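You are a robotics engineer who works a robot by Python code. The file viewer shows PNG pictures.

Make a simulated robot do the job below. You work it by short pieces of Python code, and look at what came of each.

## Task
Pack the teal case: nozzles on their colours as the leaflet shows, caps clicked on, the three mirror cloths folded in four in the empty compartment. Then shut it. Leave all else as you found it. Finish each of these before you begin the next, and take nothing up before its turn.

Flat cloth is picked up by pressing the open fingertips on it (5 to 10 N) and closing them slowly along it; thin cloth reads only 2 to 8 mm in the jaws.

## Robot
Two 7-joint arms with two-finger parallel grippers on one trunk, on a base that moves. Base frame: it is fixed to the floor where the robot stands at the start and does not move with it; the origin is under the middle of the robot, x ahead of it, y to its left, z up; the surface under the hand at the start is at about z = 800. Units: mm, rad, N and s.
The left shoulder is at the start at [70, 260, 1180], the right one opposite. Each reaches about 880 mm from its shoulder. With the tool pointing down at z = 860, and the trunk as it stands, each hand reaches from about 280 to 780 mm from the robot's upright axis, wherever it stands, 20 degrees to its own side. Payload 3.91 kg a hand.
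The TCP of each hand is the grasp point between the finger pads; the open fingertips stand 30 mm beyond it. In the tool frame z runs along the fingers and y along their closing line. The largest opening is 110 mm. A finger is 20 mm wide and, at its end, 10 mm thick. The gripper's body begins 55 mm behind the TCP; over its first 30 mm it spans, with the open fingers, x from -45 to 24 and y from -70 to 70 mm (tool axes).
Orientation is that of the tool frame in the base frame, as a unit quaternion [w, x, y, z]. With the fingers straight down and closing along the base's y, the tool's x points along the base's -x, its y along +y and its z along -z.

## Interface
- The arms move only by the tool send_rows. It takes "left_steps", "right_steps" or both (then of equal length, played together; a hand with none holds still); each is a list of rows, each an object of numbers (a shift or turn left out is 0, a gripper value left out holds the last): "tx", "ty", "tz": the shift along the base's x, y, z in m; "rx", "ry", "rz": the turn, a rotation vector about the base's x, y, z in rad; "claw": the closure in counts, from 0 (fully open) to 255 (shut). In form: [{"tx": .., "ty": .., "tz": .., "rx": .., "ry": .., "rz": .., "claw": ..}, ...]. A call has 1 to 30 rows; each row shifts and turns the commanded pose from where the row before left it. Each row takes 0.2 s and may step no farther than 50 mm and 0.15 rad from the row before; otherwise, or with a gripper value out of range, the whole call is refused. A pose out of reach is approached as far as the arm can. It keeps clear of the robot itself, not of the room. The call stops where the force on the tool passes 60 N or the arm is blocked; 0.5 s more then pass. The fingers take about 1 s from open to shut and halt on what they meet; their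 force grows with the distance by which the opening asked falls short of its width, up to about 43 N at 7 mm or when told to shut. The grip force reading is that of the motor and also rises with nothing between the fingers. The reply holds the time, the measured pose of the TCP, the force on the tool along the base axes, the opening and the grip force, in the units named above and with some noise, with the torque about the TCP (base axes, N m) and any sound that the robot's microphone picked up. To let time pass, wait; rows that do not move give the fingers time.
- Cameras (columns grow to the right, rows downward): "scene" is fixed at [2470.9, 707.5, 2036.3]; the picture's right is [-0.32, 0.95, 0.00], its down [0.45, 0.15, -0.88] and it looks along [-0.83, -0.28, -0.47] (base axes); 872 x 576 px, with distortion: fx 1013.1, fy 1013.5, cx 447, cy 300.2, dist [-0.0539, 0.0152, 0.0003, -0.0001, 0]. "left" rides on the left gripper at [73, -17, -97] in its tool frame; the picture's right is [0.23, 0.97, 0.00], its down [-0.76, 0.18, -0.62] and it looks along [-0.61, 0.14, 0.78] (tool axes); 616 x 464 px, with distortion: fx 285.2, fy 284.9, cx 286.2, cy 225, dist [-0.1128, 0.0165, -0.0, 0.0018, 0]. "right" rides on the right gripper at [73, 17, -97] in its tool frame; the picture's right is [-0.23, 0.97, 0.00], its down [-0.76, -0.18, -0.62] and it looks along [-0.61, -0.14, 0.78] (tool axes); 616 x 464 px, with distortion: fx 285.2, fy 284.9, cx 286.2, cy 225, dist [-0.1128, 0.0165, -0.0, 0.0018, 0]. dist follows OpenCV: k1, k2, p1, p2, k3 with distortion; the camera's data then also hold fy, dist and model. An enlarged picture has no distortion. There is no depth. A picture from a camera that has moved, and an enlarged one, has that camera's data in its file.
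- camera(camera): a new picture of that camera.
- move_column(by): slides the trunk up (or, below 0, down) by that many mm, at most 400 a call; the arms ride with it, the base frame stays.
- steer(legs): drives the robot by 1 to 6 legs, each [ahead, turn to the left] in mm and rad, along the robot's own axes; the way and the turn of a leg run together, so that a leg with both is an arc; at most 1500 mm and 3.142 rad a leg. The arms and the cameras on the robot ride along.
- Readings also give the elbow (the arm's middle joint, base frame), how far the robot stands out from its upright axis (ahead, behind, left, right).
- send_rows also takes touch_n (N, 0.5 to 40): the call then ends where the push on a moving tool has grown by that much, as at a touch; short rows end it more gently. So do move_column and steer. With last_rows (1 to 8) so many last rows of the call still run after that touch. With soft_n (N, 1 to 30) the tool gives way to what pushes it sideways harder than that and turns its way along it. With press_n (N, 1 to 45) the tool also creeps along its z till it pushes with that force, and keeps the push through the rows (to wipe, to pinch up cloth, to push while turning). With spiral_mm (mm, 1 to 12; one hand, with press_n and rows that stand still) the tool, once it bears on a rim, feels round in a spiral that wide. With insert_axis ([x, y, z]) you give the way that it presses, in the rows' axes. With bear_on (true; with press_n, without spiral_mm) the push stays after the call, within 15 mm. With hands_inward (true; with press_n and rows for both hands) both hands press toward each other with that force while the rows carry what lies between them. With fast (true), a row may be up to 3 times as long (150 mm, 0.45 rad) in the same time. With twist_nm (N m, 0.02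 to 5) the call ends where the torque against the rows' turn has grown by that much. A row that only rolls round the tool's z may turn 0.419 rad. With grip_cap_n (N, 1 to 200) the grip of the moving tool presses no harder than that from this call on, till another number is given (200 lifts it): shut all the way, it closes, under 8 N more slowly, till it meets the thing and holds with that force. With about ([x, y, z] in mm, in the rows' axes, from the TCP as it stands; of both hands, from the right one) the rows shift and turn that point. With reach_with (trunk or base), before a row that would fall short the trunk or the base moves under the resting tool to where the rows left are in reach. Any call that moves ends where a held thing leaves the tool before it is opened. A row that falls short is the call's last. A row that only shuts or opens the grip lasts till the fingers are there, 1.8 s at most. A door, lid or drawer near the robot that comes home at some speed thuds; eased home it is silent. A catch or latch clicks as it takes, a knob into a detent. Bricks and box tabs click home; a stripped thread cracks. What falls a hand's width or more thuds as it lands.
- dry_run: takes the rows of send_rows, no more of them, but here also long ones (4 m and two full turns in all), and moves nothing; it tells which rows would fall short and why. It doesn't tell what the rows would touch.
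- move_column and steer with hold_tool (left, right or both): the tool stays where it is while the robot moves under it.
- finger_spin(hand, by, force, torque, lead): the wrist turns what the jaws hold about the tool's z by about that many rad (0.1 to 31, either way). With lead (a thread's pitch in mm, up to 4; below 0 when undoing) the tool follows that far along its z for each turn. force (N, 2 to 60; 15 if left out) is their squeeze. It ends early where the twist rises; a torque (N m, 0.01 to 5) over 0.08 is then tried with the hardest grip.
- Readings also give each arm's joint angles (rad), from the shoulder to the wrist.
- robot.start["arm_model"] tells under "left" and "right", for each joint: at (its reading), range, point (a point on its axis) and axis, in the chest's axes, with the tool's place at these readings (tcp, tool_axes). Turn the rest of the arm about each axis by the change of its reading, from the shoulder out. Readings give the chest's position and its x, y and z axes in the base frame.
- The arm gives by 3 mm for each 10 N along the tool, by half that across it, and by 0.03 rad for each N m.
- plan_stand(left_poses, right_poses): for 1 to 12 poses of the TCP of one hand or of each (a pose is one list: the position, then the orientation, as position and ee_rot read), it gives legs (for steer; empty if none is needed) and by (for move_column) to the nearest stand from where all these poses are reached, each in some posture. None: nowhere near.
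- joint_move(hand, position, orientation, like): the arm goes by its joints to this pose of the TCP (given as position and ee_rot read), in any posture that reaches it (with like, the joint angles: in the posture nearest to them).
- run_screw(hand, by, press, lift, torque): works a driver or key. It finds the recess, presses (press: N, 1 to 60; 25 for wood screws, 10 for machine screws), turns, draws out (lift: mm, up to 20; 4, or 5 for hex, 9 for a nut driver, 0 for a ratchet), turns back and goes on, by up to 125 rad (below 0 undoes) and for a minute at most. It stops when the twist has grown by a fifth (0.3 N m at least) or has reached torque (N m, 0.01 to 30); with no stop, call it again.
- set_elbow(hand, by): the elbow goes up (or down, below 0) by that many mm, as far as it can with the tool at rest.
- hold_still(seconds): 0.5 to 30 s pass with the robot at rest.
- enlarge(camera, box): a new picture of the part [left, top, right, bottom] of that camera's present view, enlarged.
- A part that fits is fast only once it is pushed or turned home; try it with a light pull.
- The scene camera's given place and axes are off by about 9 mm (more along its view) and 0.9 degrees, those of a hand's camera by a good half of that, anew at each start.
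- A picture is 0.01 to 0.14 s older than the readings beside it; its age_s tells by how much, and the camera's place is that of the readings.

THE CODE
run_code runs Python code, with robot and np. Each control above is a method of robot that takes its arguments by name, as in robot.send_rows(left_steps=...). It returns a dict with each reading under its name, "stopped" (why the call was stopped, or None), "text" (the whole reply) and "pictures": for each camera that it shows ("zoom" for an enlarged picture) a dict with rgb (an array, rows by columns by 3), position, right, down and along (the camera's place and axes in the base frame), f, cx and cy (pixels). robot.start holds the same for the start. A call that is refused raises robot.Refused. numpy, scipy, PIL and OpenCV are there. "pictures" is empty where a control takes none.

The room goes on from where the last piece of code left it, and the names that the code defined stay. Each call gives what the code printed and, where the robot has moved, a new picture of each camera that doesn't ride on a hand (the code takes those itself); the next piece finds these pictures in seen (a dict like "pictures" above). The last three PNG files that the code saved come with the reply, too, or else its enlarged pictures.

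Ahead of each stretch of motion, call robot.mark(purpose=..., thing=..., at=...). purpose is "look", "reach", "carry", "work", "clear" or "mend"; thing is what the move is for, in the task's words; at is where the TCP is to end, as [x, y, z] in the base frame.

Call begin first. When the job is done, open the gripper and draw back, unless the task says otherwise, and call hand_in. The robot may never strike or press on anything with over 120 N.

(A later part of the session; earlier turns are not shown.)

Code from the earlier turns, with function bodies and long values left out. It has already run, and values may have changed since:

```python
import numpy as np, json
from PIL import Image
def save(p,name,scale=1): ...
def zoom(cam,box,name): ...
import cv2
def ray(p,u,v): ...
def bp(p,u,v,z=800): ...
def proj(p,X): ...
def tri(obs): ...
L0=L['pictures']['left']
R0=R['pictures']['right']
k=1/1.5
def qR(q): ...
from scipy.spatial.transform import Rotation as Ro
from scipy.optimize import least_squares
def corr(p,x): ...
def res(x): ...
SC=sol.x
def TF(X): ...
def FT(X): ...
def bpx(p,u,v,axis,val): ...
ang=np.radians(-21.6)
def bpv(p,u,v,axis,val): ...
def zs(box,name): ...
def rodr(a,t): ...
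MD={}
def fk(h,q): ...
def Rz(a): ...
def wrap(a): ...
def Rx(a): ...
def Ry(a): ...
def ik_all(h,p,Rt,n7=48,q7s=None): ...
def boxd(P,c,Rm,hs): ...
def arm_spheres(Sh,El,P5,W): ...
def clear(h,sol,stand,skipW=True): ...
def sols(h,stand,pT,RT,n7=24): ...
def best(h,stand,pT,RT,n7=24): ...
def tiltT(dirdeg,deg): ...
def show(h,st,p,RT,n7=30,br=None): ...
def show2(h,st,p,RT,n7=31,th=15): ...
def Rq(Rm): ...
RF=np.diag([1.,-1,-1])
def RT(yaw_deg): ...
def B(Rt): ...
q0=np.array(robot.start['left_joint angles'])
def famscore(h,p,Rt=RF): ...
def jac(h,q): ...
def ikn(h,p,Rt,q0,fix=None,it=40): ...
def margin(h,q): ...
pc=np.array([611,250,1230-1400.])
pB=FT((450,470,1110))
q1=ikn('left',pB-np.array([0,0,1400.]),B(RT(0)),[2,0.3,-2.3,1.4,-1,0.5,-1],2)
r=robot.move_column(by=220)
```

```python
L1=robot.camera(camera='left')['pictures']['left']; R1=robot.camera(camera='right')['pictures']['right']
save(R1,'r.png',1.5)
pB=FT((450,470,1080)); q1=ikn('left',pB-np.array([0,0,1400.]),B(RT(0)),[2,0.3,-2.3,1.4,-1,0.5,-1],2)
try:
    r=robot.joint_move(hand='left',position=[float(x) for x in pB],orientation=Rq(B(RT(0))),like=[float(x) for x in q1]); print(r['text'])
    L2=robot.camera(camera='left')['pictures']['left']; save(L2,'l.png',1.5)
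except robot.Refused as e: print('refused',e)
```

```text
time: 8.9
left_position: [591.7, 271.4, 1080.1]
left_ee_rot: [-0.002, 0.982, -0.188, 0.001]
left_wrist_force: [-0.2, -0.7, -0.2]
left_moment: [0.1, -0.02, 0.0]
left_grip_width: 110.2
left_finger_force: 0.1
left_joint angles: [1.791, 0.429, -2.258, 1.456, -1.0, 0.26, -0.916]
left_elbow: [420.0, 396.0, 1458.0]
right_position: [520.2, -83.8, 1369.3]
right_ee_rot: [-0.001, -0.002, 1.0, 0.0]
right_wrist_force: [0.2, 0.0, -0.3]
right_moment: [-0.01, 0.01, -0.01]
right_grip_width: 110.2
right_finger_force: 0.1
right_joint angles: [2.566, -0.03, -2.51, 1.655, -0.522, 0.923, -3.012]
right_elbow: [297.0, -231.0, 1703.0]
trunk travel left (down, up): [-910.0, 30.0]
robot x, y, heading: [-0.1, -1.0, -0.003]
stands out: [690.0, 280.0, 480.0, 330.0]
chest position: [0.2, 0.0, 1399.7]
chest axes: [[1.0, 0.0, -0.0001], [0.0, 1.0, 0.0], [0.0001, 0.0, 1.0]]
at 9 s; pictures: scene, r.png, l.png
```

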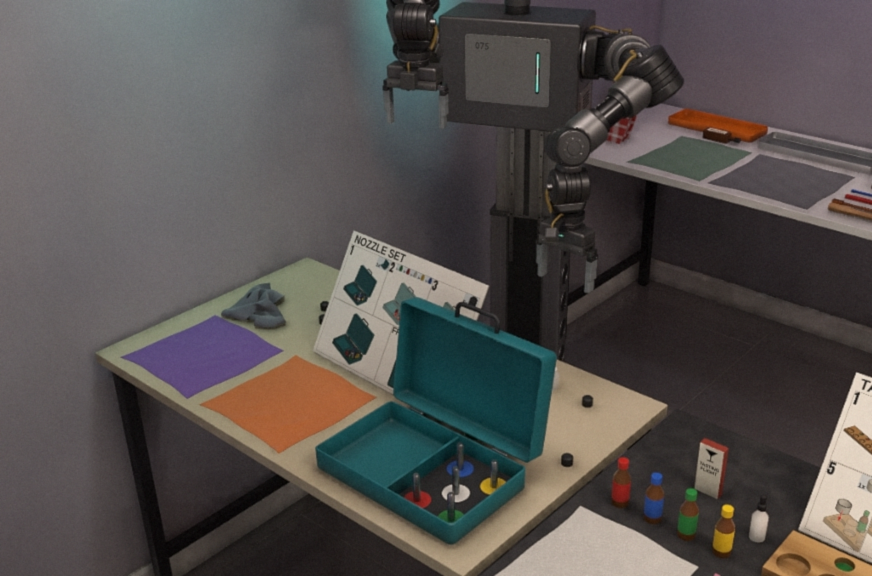

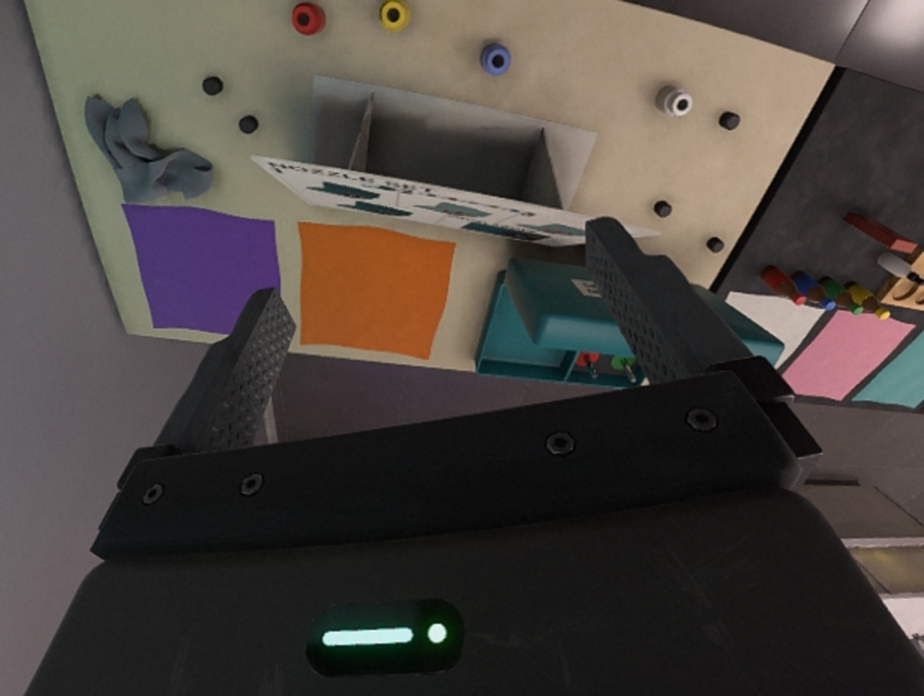

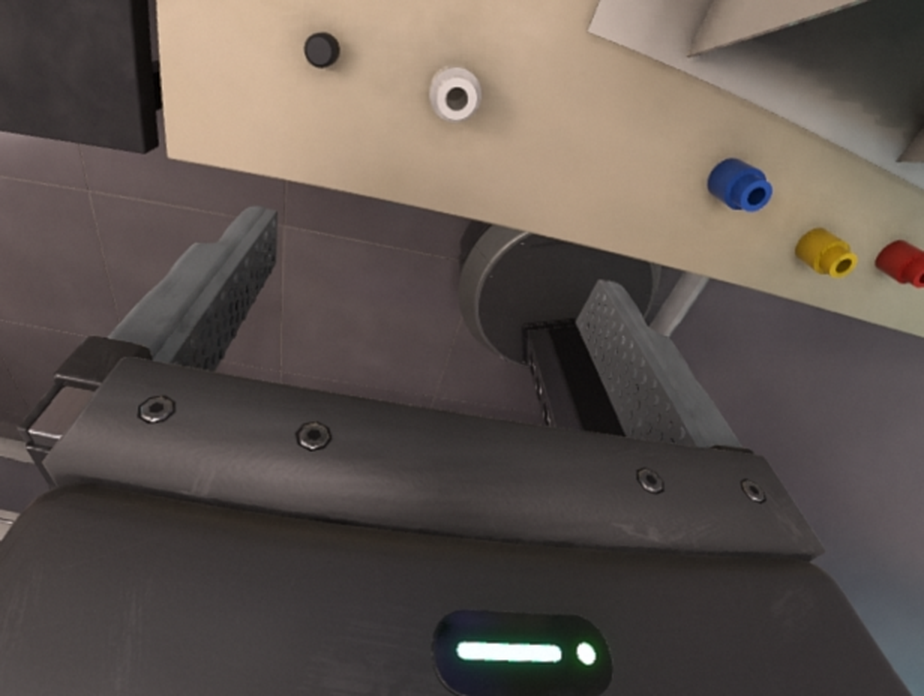

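```python
save(L1,'l.png',1.5)
za=zoom('right',[280,100,480,250],'z1.png')
zb=zoom('right',[0,0,300,226],'z2.png')
for uv in ((0,0),(100,0),(200,0),(300,0)): print(TF(bp(R1,*uv,820)))
for uv in ((615,100),(615,200),(0,0),(300,0)): print(TF(bp(L2,*uv,820)))
```

```text
[ 465.2 -477.2  820. ]
[ 453.9 -261.1  820. ]
[439.  -63.1 820. ]
[415.3 122.9 820. ]
[557.   41.4 820. ]
[ 429.8 -116.8  820. ]
[486.3 804.9 820. ]
[539.5 475.9 820. ]
at 9 s; pictures: l.png, z1.png, z2.png
```

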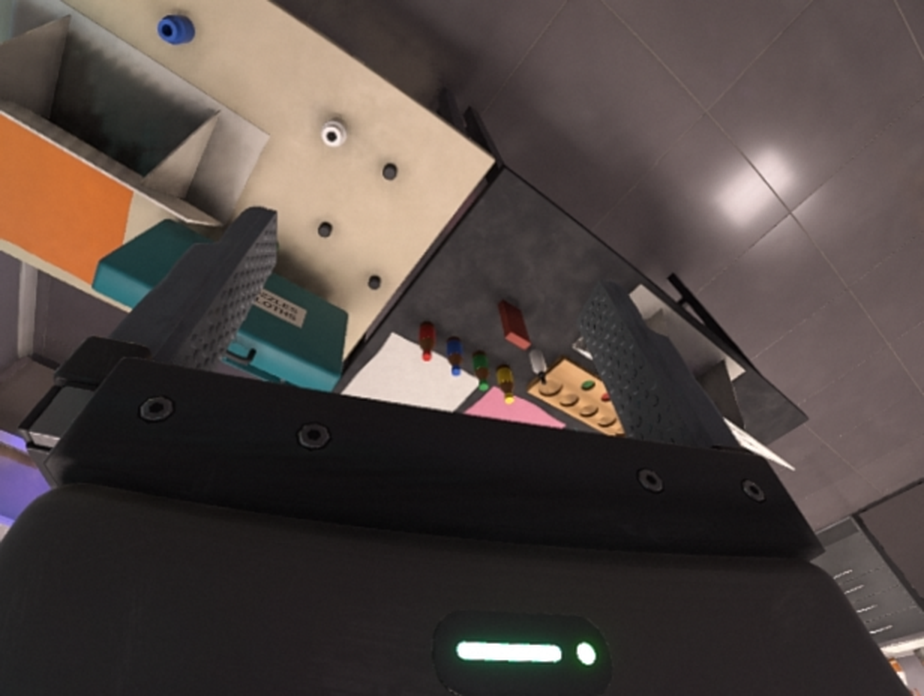

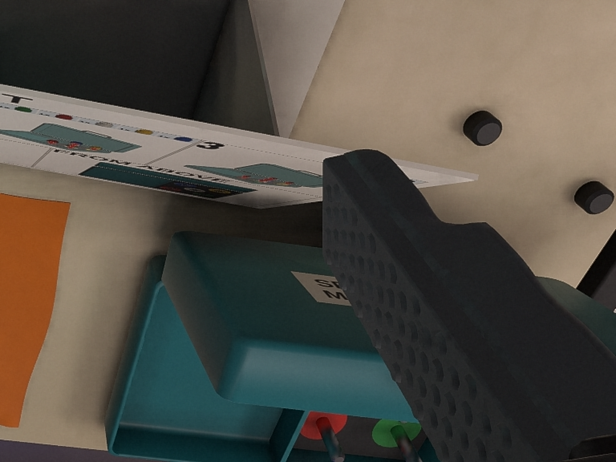

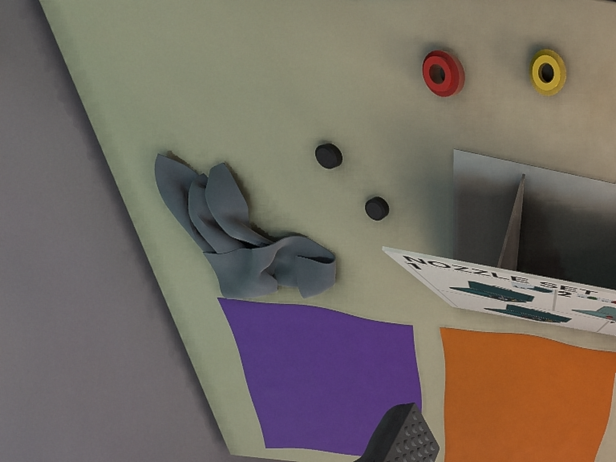

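```python
def ortho(p,z=795,ur=(340,1080),vr=(-500,760),res=1.5,toB=FT):
    us=np.arange(ur[1],ur[0],-res); vs=np.arange(vr[1],vr[0],-res)
    U,V=np.meshgrid(us,vs,indexing='ij'); c,s=np.cos(ang),np.sin(ang)
    X=np.stack([c*U-s*V,s*U+c*V,np.full(U.shape,float(z))],-1).reshape(-1,3)
    uv=proj(p,X); D=X-p['position']; zz=D@p['along']; bad=(zz<1)|(np.hypot(D@p['right'],D@p['down'])>1.9*zz); uv[bad]=-10
    uv=uv.reshape(*U.shape,2).astype(np.float32)
    return cv2.remap(p['rgb'],uv[...,0],uv[...,1],cv2.INTER_CUBIC)
ims=[ortho(p,res=2) for p in (R0,R1,L0,L1,L2,corr(seen['scene'],SC))]
Image.fromarray(np.vstack([np.hstack(ims[:2]),np.hstack(ims[2:4]),np.hstack(ims[4:])])).save('o.png')
za=zs([560,60,872,260],'z1.png')
zb=zs([205,265,350,361],'z2.png')
```

```text
at 9 s; pictures: o.png, z1.png, z2.png
```

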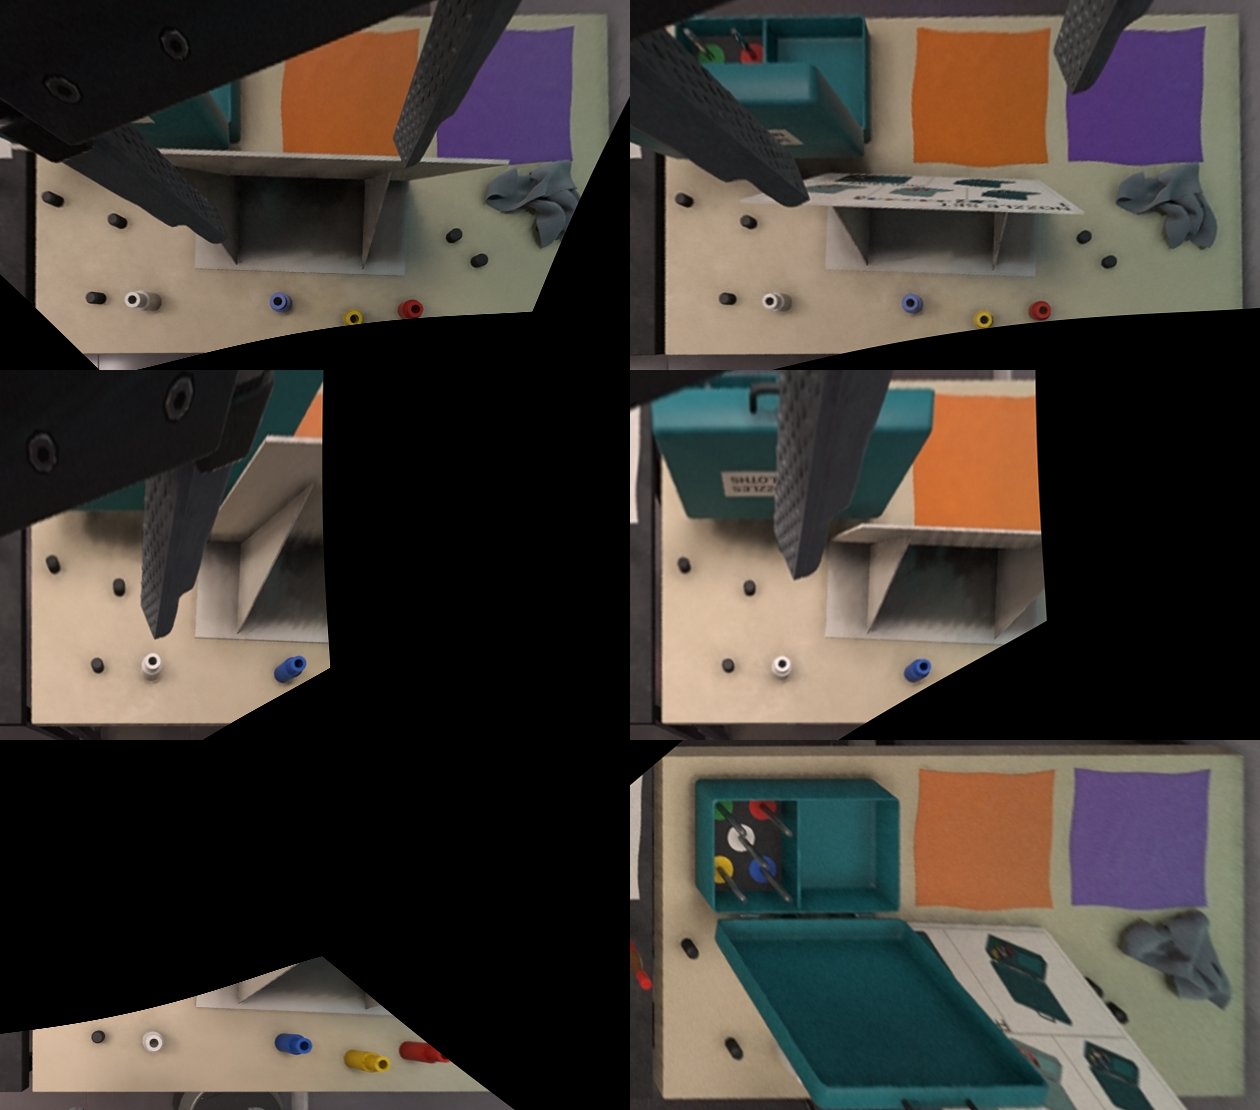

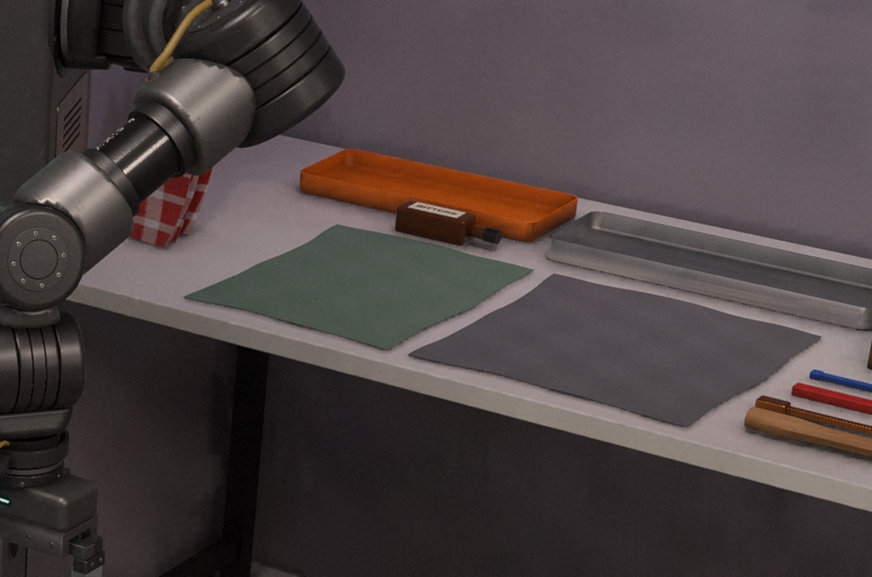

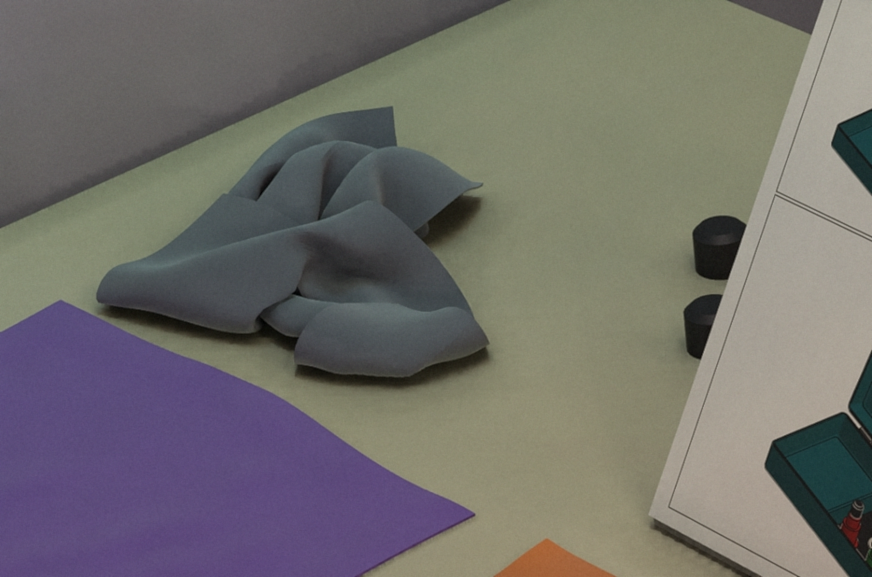

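```python
MC={'left':np.zeros(6),'right':np.zeros(6)}
def mc(p,h,x=None):
    x=MC[h] if x is None else x
    Rc=np.array([p['right'],p['down'],p['along']]).T; U,_,Vt=np.linalg.svd(Rc); Rc=U@Vt
    R2=Rc@Ro.from_rotvec(x[:3]).as_matrix(); q=dict(p)
    q['right'],q['down'],q['along']=R2.T; q['position']=np.array(p['position'])+Rc@x[3:]; return q
from scipy.ndimage import map_coordinates, gaussian_filter1d
def samp(p,X):
    uv=proj(p,X.reshape(-1,3)); im=p['rgb'].astype(float)
    return np.stack([map_coordinates(im[...,c],[uv[:,1],uv[:,0]],order=1,mode='nearest') for c in range(3)],-1).reshape(*X.shape[:-1],3)
def fitcirc(p,c,r,w=3.0,sign=0,arc=None,iters=3,fixr=False):
    c=np.array(c,float)
    th=np.linspace(0,2*np.pi,72,endpoint=False) if arc is None else np.linspace(arc[0],arc[1],48)
    for it in range(iters):
        rs=np.linspace(r-w,r+w,41); D=np.c_[np.cos(th),np.sin(th),0*th]
        I=samp(p,c+D[:,None,:]*rs[None,:,None]); g=gaussian_filter1d(I,1.5,axis=1,order=1)
        m=np.linalg.norm(g,axis=2) if sign==0 else sign*g.sum(2)
        k_=m[:,2:-2].argmax(1)+2; rr=rs[k_]; wt=m.max(1); P=c[:2]+D[:,:2]*rr[:,None]
        f=lambda x:(np.linalg.norm(P-x[:2],axis=1)-(r if fixr else x[2]))*np.clip(wt/np.median(wt),0,1)
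        s=least_squares(f,[c[0],c[1],r],loss='soft_l1',f_scale=0.3); c[:2]=s.x[:2]; r=r if fixr else s.x[2]; w=max(w*0.7,1.8)
    return c,r,float(np.median(np.abs(f(s.x))))
def patch(p,c,half=30,n=240,z=None):
    g=np.linspace(half,-half,n); U,V=np.meshgrid(g,g,indexing='ij'); D=np.stack([U,V,0*U],-1)@Rz(ang).T
    return samp(p,np.array(c)+D).astype(np.uint8)
def darkc(p,c,rad=13,r=7.5):
    # coarse: darkest disc near c
    n=81; im=patch(p,c,half=20,n=n).astype(float).max(2); kk=np.hypot(*np.mgrid[-24:25,-24:25])*0.5
    ker=(kk<r-1)/(kk<r-1).sum()-((kk>r+1)&(kk<12))/((kk>r+1)&(kk<12)).sum()
    f=cv2.filter2D(im,-1,ker); gg=np.linspace(20,-20,n); f[np.hypot(*np.meshgrid(gg,gg))>rad]=1e9
    i,j=np.unravel_index(f.argmin(),f.shape); return np.array(c)+Rz(ang)@np.array([gg[i],gg[j],0])
VIEWS=dict(L0=(L0,'left'),L1=(L1,'left'),L2=(L2,'left'),R0=(R0,'right'),R1=(R1,'right'))
NZ=dict(white=np.array([613.4,251.2,840]),blue=np.array([512.8,7.3,840]),yellow=bp(R0,376*k,14*k,840),red=bp(R0,241*k,22*k,840))
OB=[]; tiles=[]
for n,c in NZ.items():
    row=[]
    for vn,(p,h) in VIEWS.items():
        uv=proj(p,c)[0]
        if not(5<uv[0]<610 and 5<uv[1]<460): row.append(np.zeros((160,160,3),np.uint8)); continue
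        c0=darkc(p,c); c1,r1,e=fitcirc(p,c0,7.5,sign=1); print(n,vn,c1,round(r1,1),round(e,2))
        OB.append((n,p,h,proj(p,c1)[0])); t=patch(p,c1,30,160).copy(); cv2.circle(t,(80,80),int(r1*160/60),(0,255,0),1); row.append(t)
    tiles.append(np.hstack(row))
Image.fromarray(np.vstack(tiles)).save('o.png')
```

```text
white L0 [614. 251. 840.] 7.5 0.2
white L1 [614.1 250.4 840. ] 6.9 0.39
white L2 [615.  247.9 840. ] 7.9 0.09
white R0 [612.4 249.4 840. ] 7.7 0.18
white R1 [610.5 248.7 840. ] 7.5 0.2
blue L0 [511.9   5.3 840. ] 7.9 0.17
blue L1 [512.3   5.4 840. ] 7.4 0.33
blue L2 [512.8   3.1 840. ] 7.8 0.17
blue R0 [513.2   6.6 840. ] 7.8 0.1
blue R1 [510.8   6.3 840. ] 7.7 0.25
yellow L2 [ 431.1 -114.   840. ] 7.9 0.35
yellow R0 [ 432.9 -110.2  840. ] 8.0 0.09
yellow R1 [ 430.7 -110.4  840. ] 7.9 0.19
red R0 [ 408.7 -219.   840. ] 7.9 0.11
red R1 [ 406.6 -219.6  840. ] 7.7 0.19
at 9 s; pictures: o.png
```

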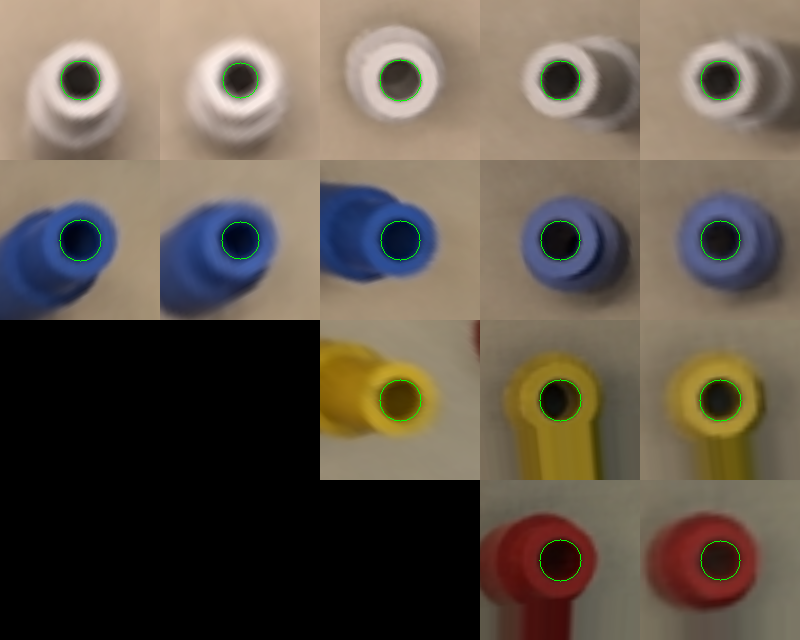

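```python
zb=zoom('left',[450,85,580,200],'z1.png'); print(zb['rgb'].shape)
def draw(p,curves,name,scale=1):
    im=cv2.resize(p['rgb'],None,fx=scale,fy=scale,interpolation=cv2.INTER_CUBIC) if scale!=1 else p['rgb'].copy()
    for X in curves:
        uv=(proj(p,X)+0.5)*scale-0.5; cv2.polylines(im,[np.round(uv*16).astype(np.int32)],False,(0,255,0),1,cv2.LINE_AA,4)
    Image.fromarray(im).save(name)
def circ(c,r,z=None):
    th=np.linspace(0,2*np.pi,60); return np.c_[c[0]+r*np.cos(th),c[1]+r*np.sin(th),np.full(60,c[2] if z is None else z)]
c,r_,e=fitcirc(zb,[512.8,3.1,840],8,sign=1); print(c,r_,e, fitcirc(zb,c,14.5))
draw(zb,[circ(c,8),circ(c,14.5),circ(c,18,827),circ(c,18,793)],'z2.png',1.5)
```

```text
(462, 616, 3)
[512.2   2.4 840. ] 8.11897578593196 0.014235982793839927 (array([512.3,   2.6, 840. ]), np.float64(14.161227172851627), 0.08520809158903078)
at 9 s; pictures: z1.png, z2.png
```

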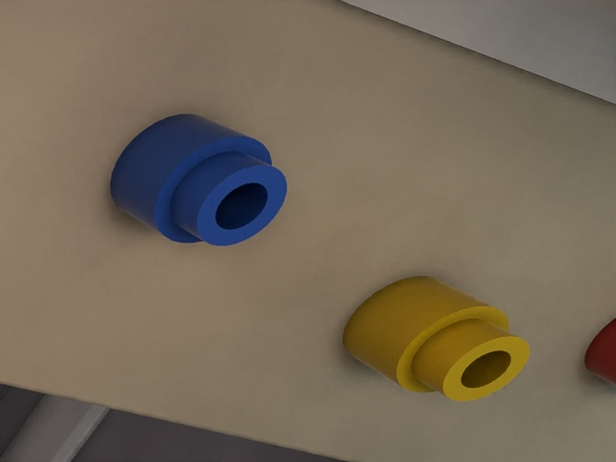

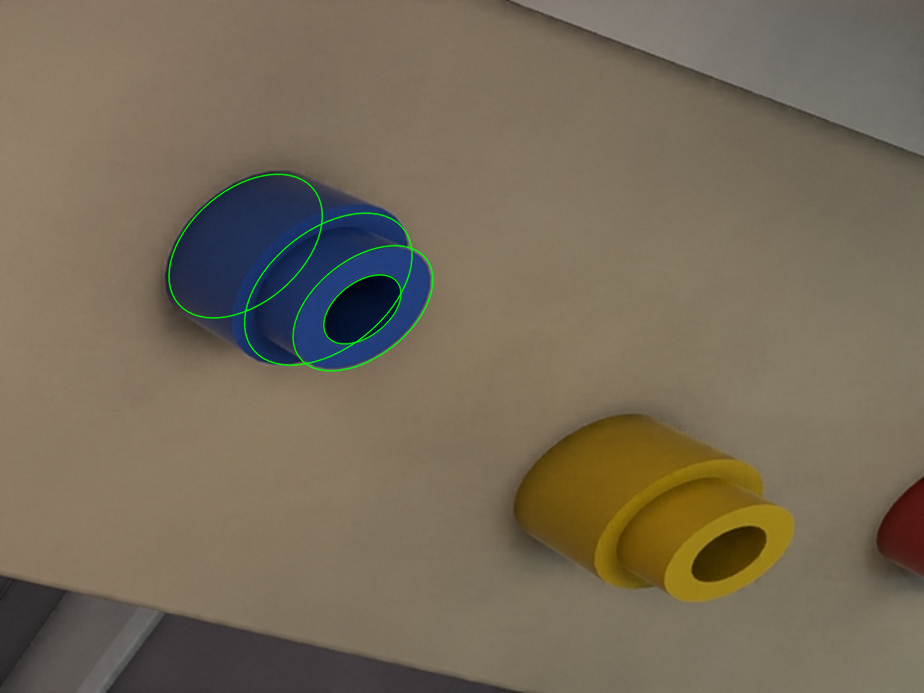

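```python
ST=dict(r)
def upd(r):
    for k_,v in r.items():
        if k_ not in('pictures',): ST[k_]=v
    return r
def pos(h): return np.array(ST[h+'_position'],float)
def rot(h): return qR(ST[h+'_ee_rot'])
def claw(w): return float(np.clip(255*(1-w/110.),0,255))
CMD={}
def start_pose(h):
    p,Rm=pos(h),rot(h)
    if h in CMD and np.linalg.norm(CMD[h][0]-p)<1.5 and np.linalg.norm(Ro.from_matrix(CMD[h][1]@Rm.T).as_rotvec())<0.012: return CMD[h]
    return p,Rm
def dense(p0,R0_,wps,blend):
    P=[np.array(p0,float)]+[np.array(w[0],float) for w in wps]; Rs=[R0_]
    for w in wps: Rs.append(Rs[-1] if (len(w)<2 or w[1] is None) else w[1])
    def at(i,t): return P[i]+(P[i+1]-P[i])*t, Ro.from_rotvec(Ro.from_matrix(Rs[i+1]@Rs[i].T).as_rotvec()*t).as_matrix()@Rs[i]
    n=len(P)-1; Ls=[max(np.linalg.norm(P[i+1]-P[i]),1e-6) for i in range(n)]
    bl=[0]+[min(blend if np.isscalar(blend) else blend[i],Ls[i]*.5,Ls[i+1]*.5) for i in range(n-1)]+[0]
    out=[]
    for i in range(n):
        a=bl[i]/Ls[i]; b=1-bl[i+1]/Ls[i]
        for t in np.linspace(a,b,40): out.append((*at(i,t),i+t))
        if i<n-1 and bl[i+1]>0:
            a2=bl[i+1]/Ls[i+1]; A,_=at(i,b); C,_=at(i+1,a2)
            for t in np.linspace(0,1,20)[1:-1]:
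                s=i+b+t*(1+a2-b); j=min(int(s),n-1)
                out.append(((1-t)**2*A+2*t*(1-t)*P[i+1]+t*t*C,at(j,s-j)[1],s))
    return out
def plan(h,wps,step=38,rstep=0.12,blend=50,n=None,ease=True,start=None):
    p0,R0_=start_pose(h) if start is None else start; D=dense(p0,R0_,wps,blend)
    Pp=np.array([d[0] for d in D]); Rr=Ro.from_matrix(np.array([d[1] for d in D])); ss=np.array([d[2] for d in D])
    dl=np.maximum(np.linalg.norm(np.diff(Pp,axis=0),axis=1)/step,(Rr[1:]*Rr[:-1].inv()).magnitude()/rstep)+1e-9
    Lc=np.r_[0,np.cumsum(dl)]
    def prof(n):
        w=np.ones(n)
        if ease and n>=3: w[0]=.5; w[-1]=.35
        if ease and n>=6: w[1]=.85; w[-2]=.7
        return w
    if n is None:
        n=1
        while prof(n).sum()<Lc[-1]: n+=1
    w=prof(n); tt=np.cumsum(w)/w.sum()*Lc[-1]
    from scipy.spatial.transform import Slerp
    sl=Slerp(Lc,Rr); poses=[(np.array([np.interp(t,Lc,Pp[:,i]) for i in range(3)]),sl(min(t,Lc[-1])).as_matrix(),np.interp(t,Lc,ss)) for t in tt]
    return (p0,R0_),poses
def torows(s0,poses,w=None,wat=0):
    p,Rm=s0; rows=[]
    for q,Rn,s in poses:
        d=(q-p)/1000; rv=Ro.from_matrix(Rn@Rm.T).as_rotvec(); row=dict(tx=float(d[0]),ty=float(d[1]),tz=float(d[2]),rx=float(rv[0]),ry=float(rv[1]),rz=float(rv[2]))
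        if w is not None and s>=wat: row['claw']=claw(w)
        rows.append(row); p,Rm=q,Rn
    return rows
def brief(r,hs=('left',)):
    for h in hs:
        print(h,'T',TF(pos(h)),'F',ST[h+'_wrist_force'],'w',ST[h+'_grip_width'],'g',ST[h+'_finger_force'],'q',ST[h+'_joint angles'],'elT',TF(ST[h+'_elbow']))
    ex=[l for l in r['text'].split('\n') if not any(l.startswith(x) for x in ('left_','right_','time','trunk t','robot x','stands','chest'))]
    print('  t',ST['time'],'chest',ST['chest position'],'stopped:',r['stopped'],ex)
def send(rowsd,**kw):
    n=len(next(iter(rowsd.values()))); r=None
    for i in range(0,n,30):
        r=upd(robot.send_rows(**{h+'_steps':v[i:i+30] for h,v in rowsd.items()},**kw))
        if r['stopped']: break
    return r
def go(h,wps,w=None,wat=0,step=38,rstep=0.12,blend=50,n=None,ease=True,dry=True,quiet=False,**kw):
    s0,poses=plan(h,wps,step,rstep,blend,n,ease); rows=torows(s0,poses,w,wat)
    if dry and len(rows)<=30:
        t=robot.dry_run(**{h+'_steps':rows})['text']
        if 'every row is in reach' not in t: raise RuntimeError(t)
    r=send({h:rows},**kw); CMD[h]=poses[-1][:2]
    if not quiet: brief(r,(h,))
    return r
def grip(h,w,n=1,**kw):
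    r=upd(robot.send_rows(**{h+'_steps':[dict(claw=claw(w))]*n},**kw)); brief(r,(h,)); return r
def mark(p,t,at): robot.mark(purpose=p,thing=t,at=[float(x) for x in at])
def shot(h,name=None,scale=1.5):
    p=robot.camera(camera=h)['pictures'][h]; p['tcp']=(pos(h),rot(h))
    if name: save(p,name,scale)
    return p
def zat(h,X,half=40,name=None,full=None):
    full=shot(h) if full is None else full
    u,v=proj(mc(full,h),X)[0]; hw=half*616/464
    u=np.clip(u,hw,616-hw); v=np.clip(v,half,464-half)
    z=robot.enlarge(camera=h,box=[int(u-hw),int(v-half),int(u+hw),int(v+half)])['pictures']['zoom']
    if name: save(z,name)
    return z
ZW=zat('left',NZ['white']); cW,_,_=fitcirc(ZW,[615,247.9,840],8,sign=1); print(cW)
OB.append(('white',ZW,'left',proj(ZW,cW)[0]))
tgt=np.array([613.5,249.5,905]); mark('reach','white nozzle',tgt)
go('left',[(tgt,B(RT(0)))],w=56)
L3=shot('left','l.png')
```

```text
[614.6 247.5 840. ]
left T [477.9 457.6 905. ] F [-0.4, -0.1, -0.1] w 55.8 g 0.1 q [1.353, 0.253, -2.161, 0.906, -0.92, 0.206, -1.164] elT [ 278.3  465.1 1302. ]
  t 10.8 chest [0.3, 0.2, 1400.1] stopped: None ["left joints allow a turn about the tool's z of: [2.094, -6.283]"]
at 11 s; pictures: scene, l.png
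```

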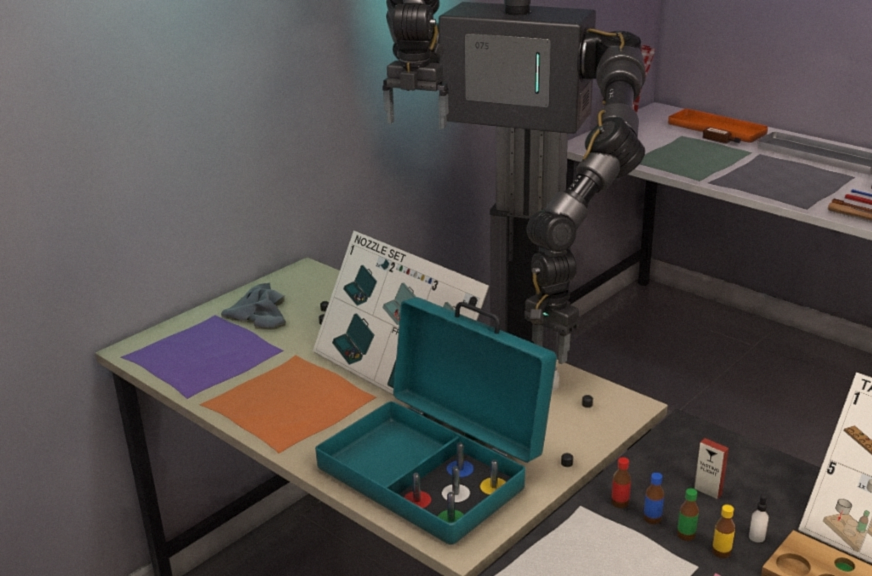

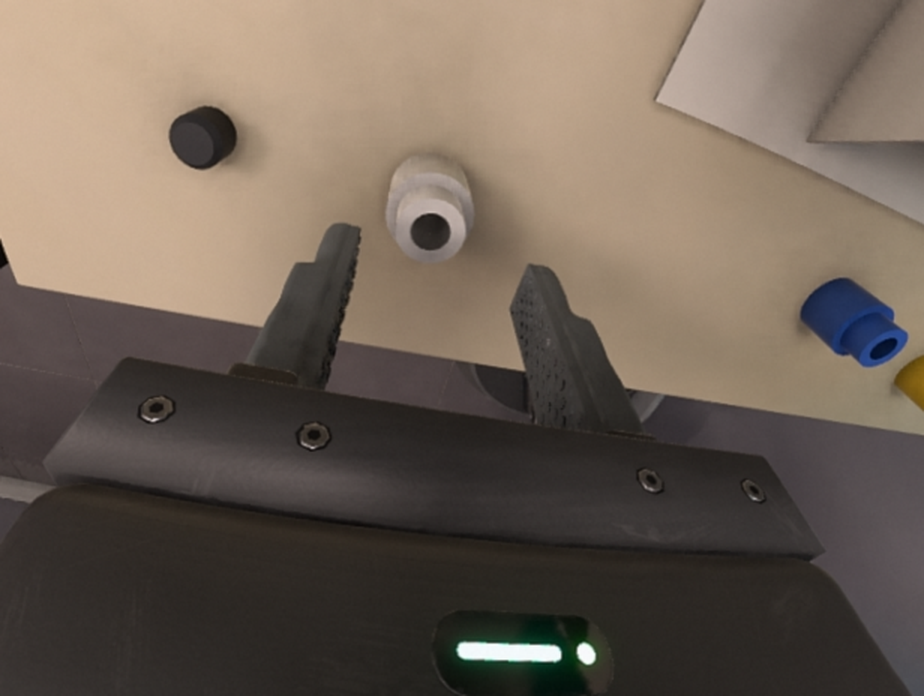

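```python
ZW2=zat('left',NZ['white'],full=L3); c,r_,e=fitcirc(ZW2,darkc(ZW2,cW),8,sign=1); print(c,r_,e); OB.append(('white',ZW2,'left',proj(ZW2,c)[0]))
ZB2=zat('left',NZ['blue'],full=L3); c,r_,e=fitcirc(ZB2,darkc(ZB2,NZ['blue']),8,sign=1); print(c,r_,e); OB.append(('blue',ZB2,'left',proj(ZB2,c)[0]))
c,r_,e=fitcirc(zb,[512.8,3.1,840],8,sign=1); OB.append(('blue',zb,'left',proj(zb,c)[0]))
c,r_,e=fitcirc(zb,[431,-114,840],8,sign=1); OB.append(('yellow',zb,'left',proj(zb,c)[0]))
EXTRA=[]
def bundle(OB,pts,extra=(),verbose=True):
    names=list(pts)
    def f(x):
        m={'left':x[:6],'right':x[6:12]}; P=dict(zip(names,x[12:].reshape(-1,3))); r=[]
        for n,p,h,uv in OB:
            q=mc(p,h,m[h]); o,d=ray(q,*uv); D=P[n]-o; dist=D@d; e=D-dist*d; sg=0.5+dist*(0.0008 if p['f']>400 else 0.0018)
            r+=[e@q['right']/sg,e@q['down']/sg]
        for X,p,h,uv,sg in extra:
            q=mc(p,h,m[h]); o,d=ray(q,*uv); D=X-o; e=D-(D@d)*d; r+=[e@q['right']/sg,e@q['down']/sg]
        for h in m: r+=list(m[h][:3]/0.006)+list(m[h][3:]/3.0)
        return np.array(r)
    x0=np.r_[MC['left'],MC['right'],np.concatenate([pts[n] for n in names])]
    s=least_squares(f,x0,x_scale=np.r_[[.003]*3,[1]*3,[.003]*3,[1]*3,[1]*(3*len(names))],loss='soft_l1')
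    MC['left'],MC['right']=s.x[:6],s.x[6:12]
    for n,X in zip(names,s.x[12:].reshape(-1,3)): pts[n]=X
    if verbose:
        for h in MC: print(h,np.round(MC[h][:3]*57.3,2).tolist(),MC[h][3:])
        print(pts); print(f(s.x))
bundle(OB,NZ)
zf=zoom('left',[190,130,410,295],'z1.png')
P,Rm=L3['tcp']; w=ST['left_grip_width']/2
cur=[np.array([P+Rm@np.array(a) for a in ([10,s*w,0],[10,s*w,30],[-10,s*w,30],[-10,s*w,0])]) for s in (-1,1)]+[np.array([P+Rm@np.array(a) for a in ([10,s*w,30],[10,s*(w+10),30],[10,s*(w+10),0])]) for s in (-1,1)]
draw(mc(zf,'left'),cur,'z2.png',1.5)
```

```text
[613.6 247.4 840. ] 8.309367975562628 0.004308957828028495
[509.9  -0.7 840. ] 8.232067072909256 0.005047144479428852
left [-0.03, 0.12, -0.03] [-2.5  0.3  0.6]
right [-0.24, 0.04, 0.2] [ 0.4 -0.2 -0.6]
{'white': array([614.4, 249.7, 842.1]), 'blue': array([513.9,   7.1, 843.7]), 'yellow': array([ 433.7, -108.5,  844.4]), 'red': array([ 409.2, -218.8,  837.1])}
[-0.3 -0.1  0.1 -0.3  0.4  0.3 -0.  -0.   0.1  0.4 -0.1  0.5  0.3  0.   0.3  0.3 -0.1 -0.3 -0.1  0.3  0.2  0.2 -0.1 -0.5  0.1  0.2 -0.  -0.2  0.   0.2  0.
  0.1 -0.3 -0.2 -0.2  0.  -0.  -0.2  0.1 -0.2 -0.1  0.3 -0.1 -0.8  0.1  0.2 -0.7  0.1  0.6  0.1 -0.1 -0.2]
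at 11 s; pictures: z1.png, z2.png
```

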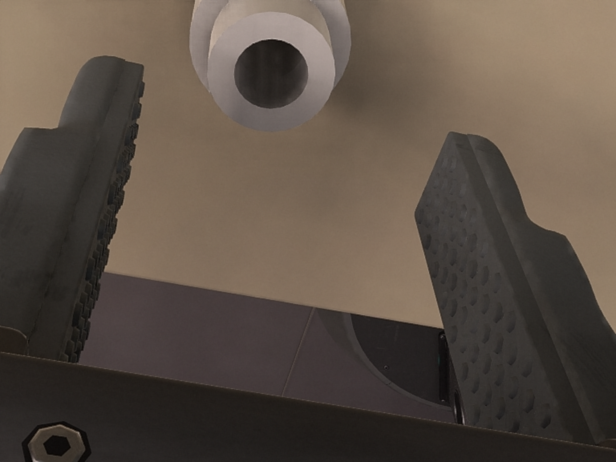

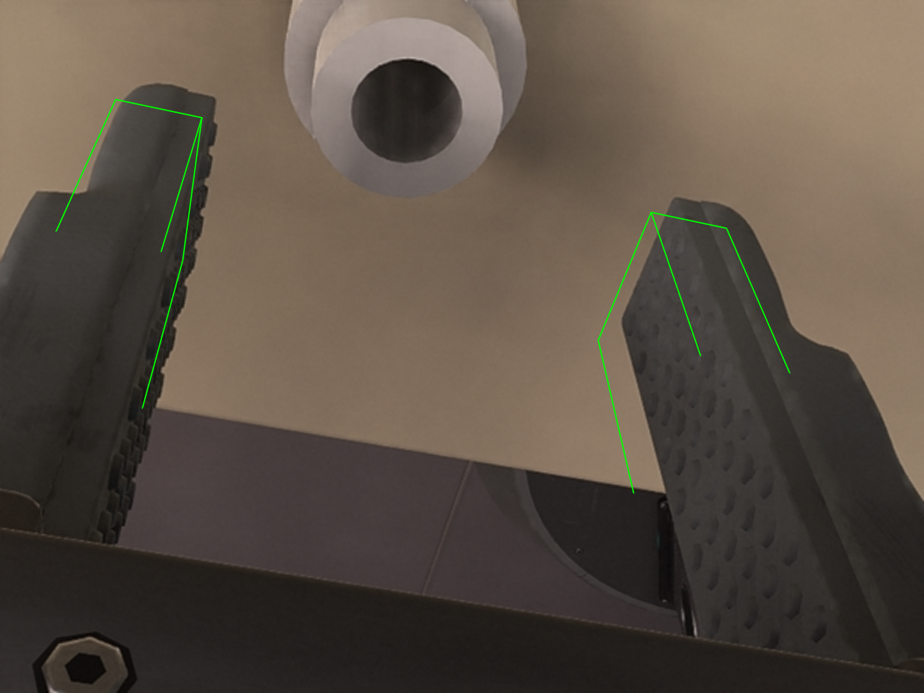

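```python
EXTRA=[(P+Rm@np.array([10,w,30]),zf,'left',(449,131),0.6),(P+Rm@np.array([-10,w,30]),zf,'left',(415,214),0.6),(P+Rm@np.array([10,-w,30]),zf,'left',(143,64),0.6)]
bundle(OB,NZ,EXTRA)
draw(mc(zf,'left'),cur+[circ(NZ['white'],8),circ(NZ['white'],14.2),circ(NZ['white'],18.5,NZ['white'][2]-16)],'z2.png',1.5)
```

```text
left [0.23, 0.4, 0.1] [-5.5  2.8  2.6]
right [-0.21, 0.12, 0.26] [ 2.1 -0.1 -1.5]
{'white': array([613.7, 251.5, 845.2]), 'blue': array([513.5,   9.7, 845.8]), 'yellow': array([ 433.7, -105.7,  847. ]), 'red': array([ 409.4, -215.2,  840.6])}
[ 0.3 -0.2  0.2 -0.1  0.1  0.2  0.2  0.1 -0.   0.3 -0.1 -0.2  0.2 -0.1  0.1  0.2  0.2 -0.4 -0.2  0.3  0.2  0.2  0.  -0.5  0.   0.3 -0.  -0.2  0.   0.3 -0.3
 -0.1  0.4 -0.   0.7 -0.  -0.3 -0.3  0.  -0.2 -0.4 -0.4 -1.4  1.   0.5  0.3  0.7  1.2  0.3 -1.8  0.9  0.9 -0.6  0.3  0.7  0.7 -0.  -0.5]
at 11 s; pictures: z2.png
```

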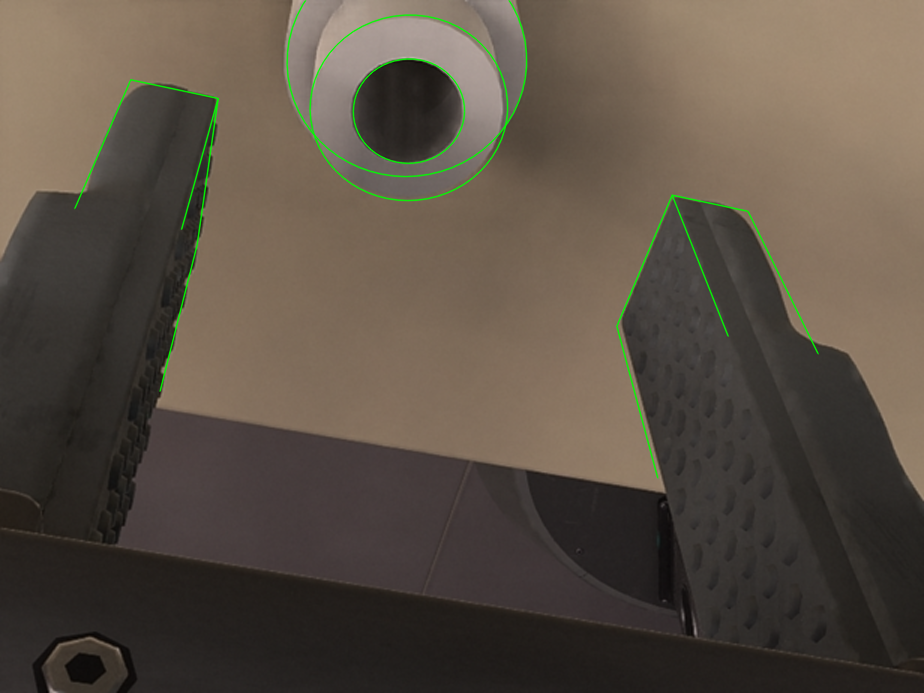

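```python
tgt=np.array([613.7,251.5,862]); mark('reach','white nozzle',tgt)
go('left',[(tgt,B(RT(0)))],w=44,step=25)
grip('left',0,grip_cap_n=30)
L4=shot('left'); zg=zoom('left',[230,130,370,235],'z1.png')
q=mc(zg,'left'); c,r_,e=fitcirc(q,NZ['white'],8,sign=1); print(c,r_,e, rot('left').T@(c-pos('left')))
```

```text
left T [477.9 459.1 861.4] F [0.2, -0.2, -0.2] w 43.9 g 0.0 q [1.251, 0.176, -2.208, 0.702, -0.857, 0.278, -1.22] elT [ 281.2  436.1 1264. ]
  t 11.6 chest [0.7, -0.2, 1400.1] stopped: None ["left joints allow a turn about the tool's z of: [2.094, -6.283]"]
left T [478.  459.4 861.7] F [-0.5, -0.3, 0.2] w 26.6 g 27.2 q [1.251, 0.176, -2.21, 0.696, -0.857, 0.281, -1.22] elT [ 281.2  436.1 1264. ]
  t 12.8 chest [0.3, 0.0, 1400.1] stopped: None ["left joints allow a turn about the tool's z of: [2.094, -6.283]"]
[614.1 250.6 845.2] 7.88101940395327 0.08530067830478005 [ 0.7  0.3 16.5]
at 13 s; pictures: scene, z1.png
```

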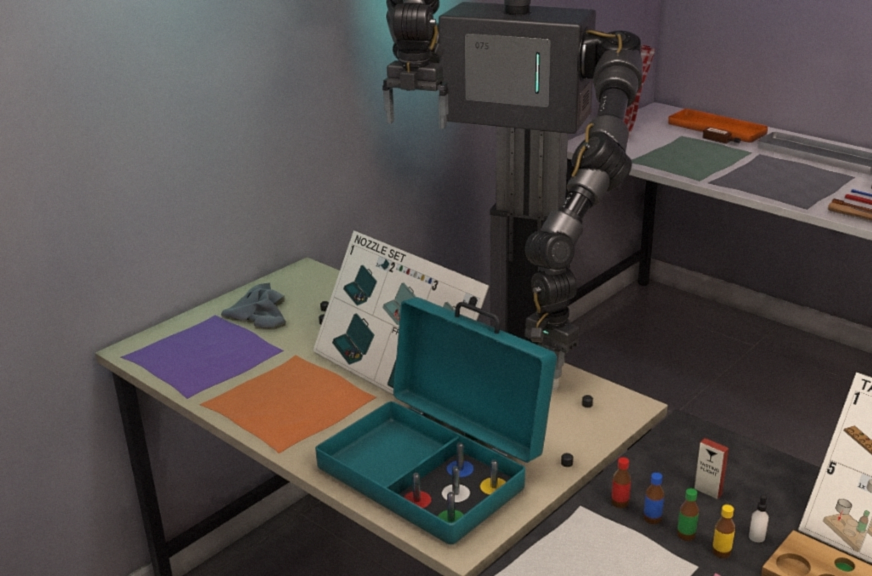

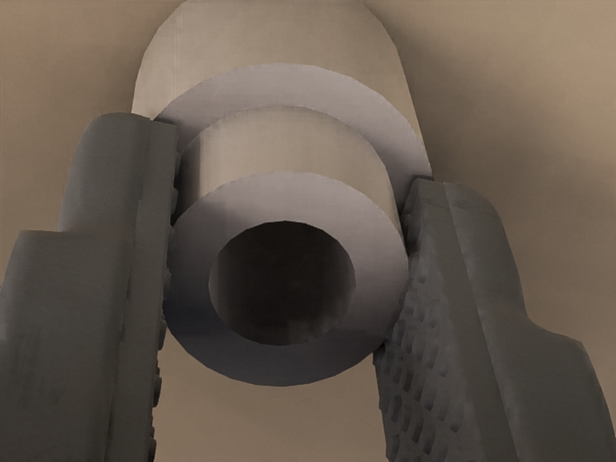

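```python
q=mc(L2,'left')
for zb_ in (200,250,300):
    print(zb_,[bp(q,u*k,v*k,zb_) for u,v in ((523,328),(575,318),(478,300),(497,345),(652,275))])
def stand():
    A=np.array(ST['chest axes']); c=TF(ST['chest position']); return np.array([c[0],c[1],np.arctan2(A[0][1],A[0][0])-ang,c[2]])
def drive(st,legs):
    u,v,h=st[:3]
    for a,t in legs:
        ch=a if abs(t)<1e-6 else a*np.sin(t/2)/(t/2); u+=ch*np.cos(h+t/2); v+=ch*np.sin(h+t/2); h+=t
    return np.array([u,v,h,st[3]])
def toRobot(st,pT): return Rz(st[2]).T@(np.array(pT,float)-[st[0],st[1],0])
def fromRobot(st,p): return Rz(st[2])@np.array(p,float)+[st[0],st[1],0]
def pre(stB,pT,RT_):
    """pose (base frame) to take now so that at stand stB the tool is at pT,RT_"""
    s=stand(); return FT(fromRobot(s,toRobot(stB,pT))), B(Rz(s[2]-stB[2])@RT_)
def simarm(h,s0,poses,st=None,q=None):
    st=stand() if st is None else st; q=np.array(ST[h+'_joint angles']) if q is None else q; worst=(999,999,9); Rs=Rz(st[2]+ang); o=FT([st[0],st[1],st[3]]); qs=[]
    for p,Rm,_ in poses:
        q2=ikn(h,Rs.T@(p-o),Rs.T@Rm,q)
        if q2 is None: print('no ik at',TF(p)); return None
        q=q2; qs.append(q); _,_,pts,_=fk(h,q); d,dt=clear(h,(q,pts[3],pts[4],pts[5]),st)
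        worst=(min(worst[0],d),min(worst[1],dt),min(worst[2],margin(h,q).min()))
    print('sim clear',np.round(worst,2).tolist(),'q',np.round(q,2).tolist()); return q
legs=[[150,0],[255,-0.42]]; Pst=drive(stand(),legs); print(stand(),Pst,np.degrees(Pst[2]))
for t in (0,.25,.5,.75,1): 
    s_=drive(stand(),[[150,0],[255*t,-0.42*t]]); print(t,fromRobot(s_,toRobot(Pst,(880,546,1215))))
p1,R1_=pre(Pst,(880,546,1215),RT(0))
wps=[(pos('left')+[0,0,130],None),(p1,R1_)]
s0,poses=plan('left',wps,blend=80); q=simarm('left',s0,poses)
s0,poses=plan('left',[(FT((892,546,870)),B(RT(0)))],start=(FT((880,546,1215)),B(RT(0)))); simarm('left',s0,poses,Pst,q)
```

```text
200 [array([-103.1,  101.3,  200. ]), array([-89.4, -47.4, 200. ]), array([ 11.7, 222.2, 200. ]), array([-155. ,  178.7,  200. ]), array([  24.7, -250.6,  200. ])]
250 [array([-63.9, 109.7, 250. ]), array([-50.9, -31.4, 250. ]), array([ 45.1, 224.4, 250. ]), array([-113.1,  183.1,  250. ]), array([  57.4, -224.2,  250. ])]
300 [array([-24.7, 118. , 300. ]), array([-12.4, -15.4, 300. ]), array([ 78.4, 226.6, 300. ]), array([-71.3, 187.5, 300. ]), array([  90.1, -197.8,  300. ])]
[   0.3    0.1    0.4 1400.1] [ 389.4   97.4   -0.  1400.1] -2.464227395494573
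0 [ 404.8  665.  1215. ]
0.25 [ 527.7  654.2 1215. ]
0.5 [ 648.7  630.5 1215. ]
0.75 [ 766.6  594.3 1215. ]
1 [ 880.  546. 1215.]
sim clear [85.04, 186.65, -0.04] q [2.07, 1.06, -2.02, 1.8, -1.51, 0.23, -0.84]
sim clear [88.2, 245.21, -0.0] q [1.28, 0.83, -2.15, 1.29, -0.76, 0.01, -1.0]
at 13 s; pictures: none, as the robot has not moved
```

```python
legs=[[200,0.2],[225,-0.56]]; Pst=drive(stand(),legs); print(Pst,np.degrees(Pst[2]))
p1,R1_=pre(Pst,(885,546,1205),RT(0))
wps=[(pos('left')+[0,0,130],None),(p1,R1_)]
s0,poses=plan('left',wps,blend=80); q=simarm('left',s0,poses)
mark('carry','white nozzle',FT((885,546,1205)))
go('left',wps,blend=80,step=45)
r=upd(robot.steer(legs=[[200,0.2],[112,-0.28]])); brief(r); print(stand(),ST['robot x, y, heading'])
L5=shot('left','l.png')
```

```text
[ 390.   156.8    0.  1400.1] 0.9735193752903631
sim clear [84.53, 186.21, 0.03] q [1.98, 0.87, -1.96, 1.83, -1.43, 0.23, -0.66]
left T [ 326.3  539.1 1205.1] F [-0.1, -0.2, -0.6] w 26.6 g 26.7 q [2.075, 0.841, -2.133, 1.841, -1.316, 0.274, -0.648] elT [ 100.5  604.6 1518. ]
  t 15.6 chest [0.7, 0.0, 1400.6] stopped: None ["left joints allow a turn about the tool's z of: [2.443, -3.665]"]
left T [ 645.5  650.5 1204.8] F [0.1, 0.2, -0.2] w 26.6 g 27.1 q [2.072, 0.84, -2.129, 1.843, -1.316, 0.274, -0.646] elT [ 426.5  734.6 1517. ]
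  t 18.8 chest [309.7, 27.5, 1400.6] stopped: None []
[ 277.8  139.6    0.3 1400.6] [309.5, 25.5, -0.078]
at 19 s; pictures: scene, l.png
```

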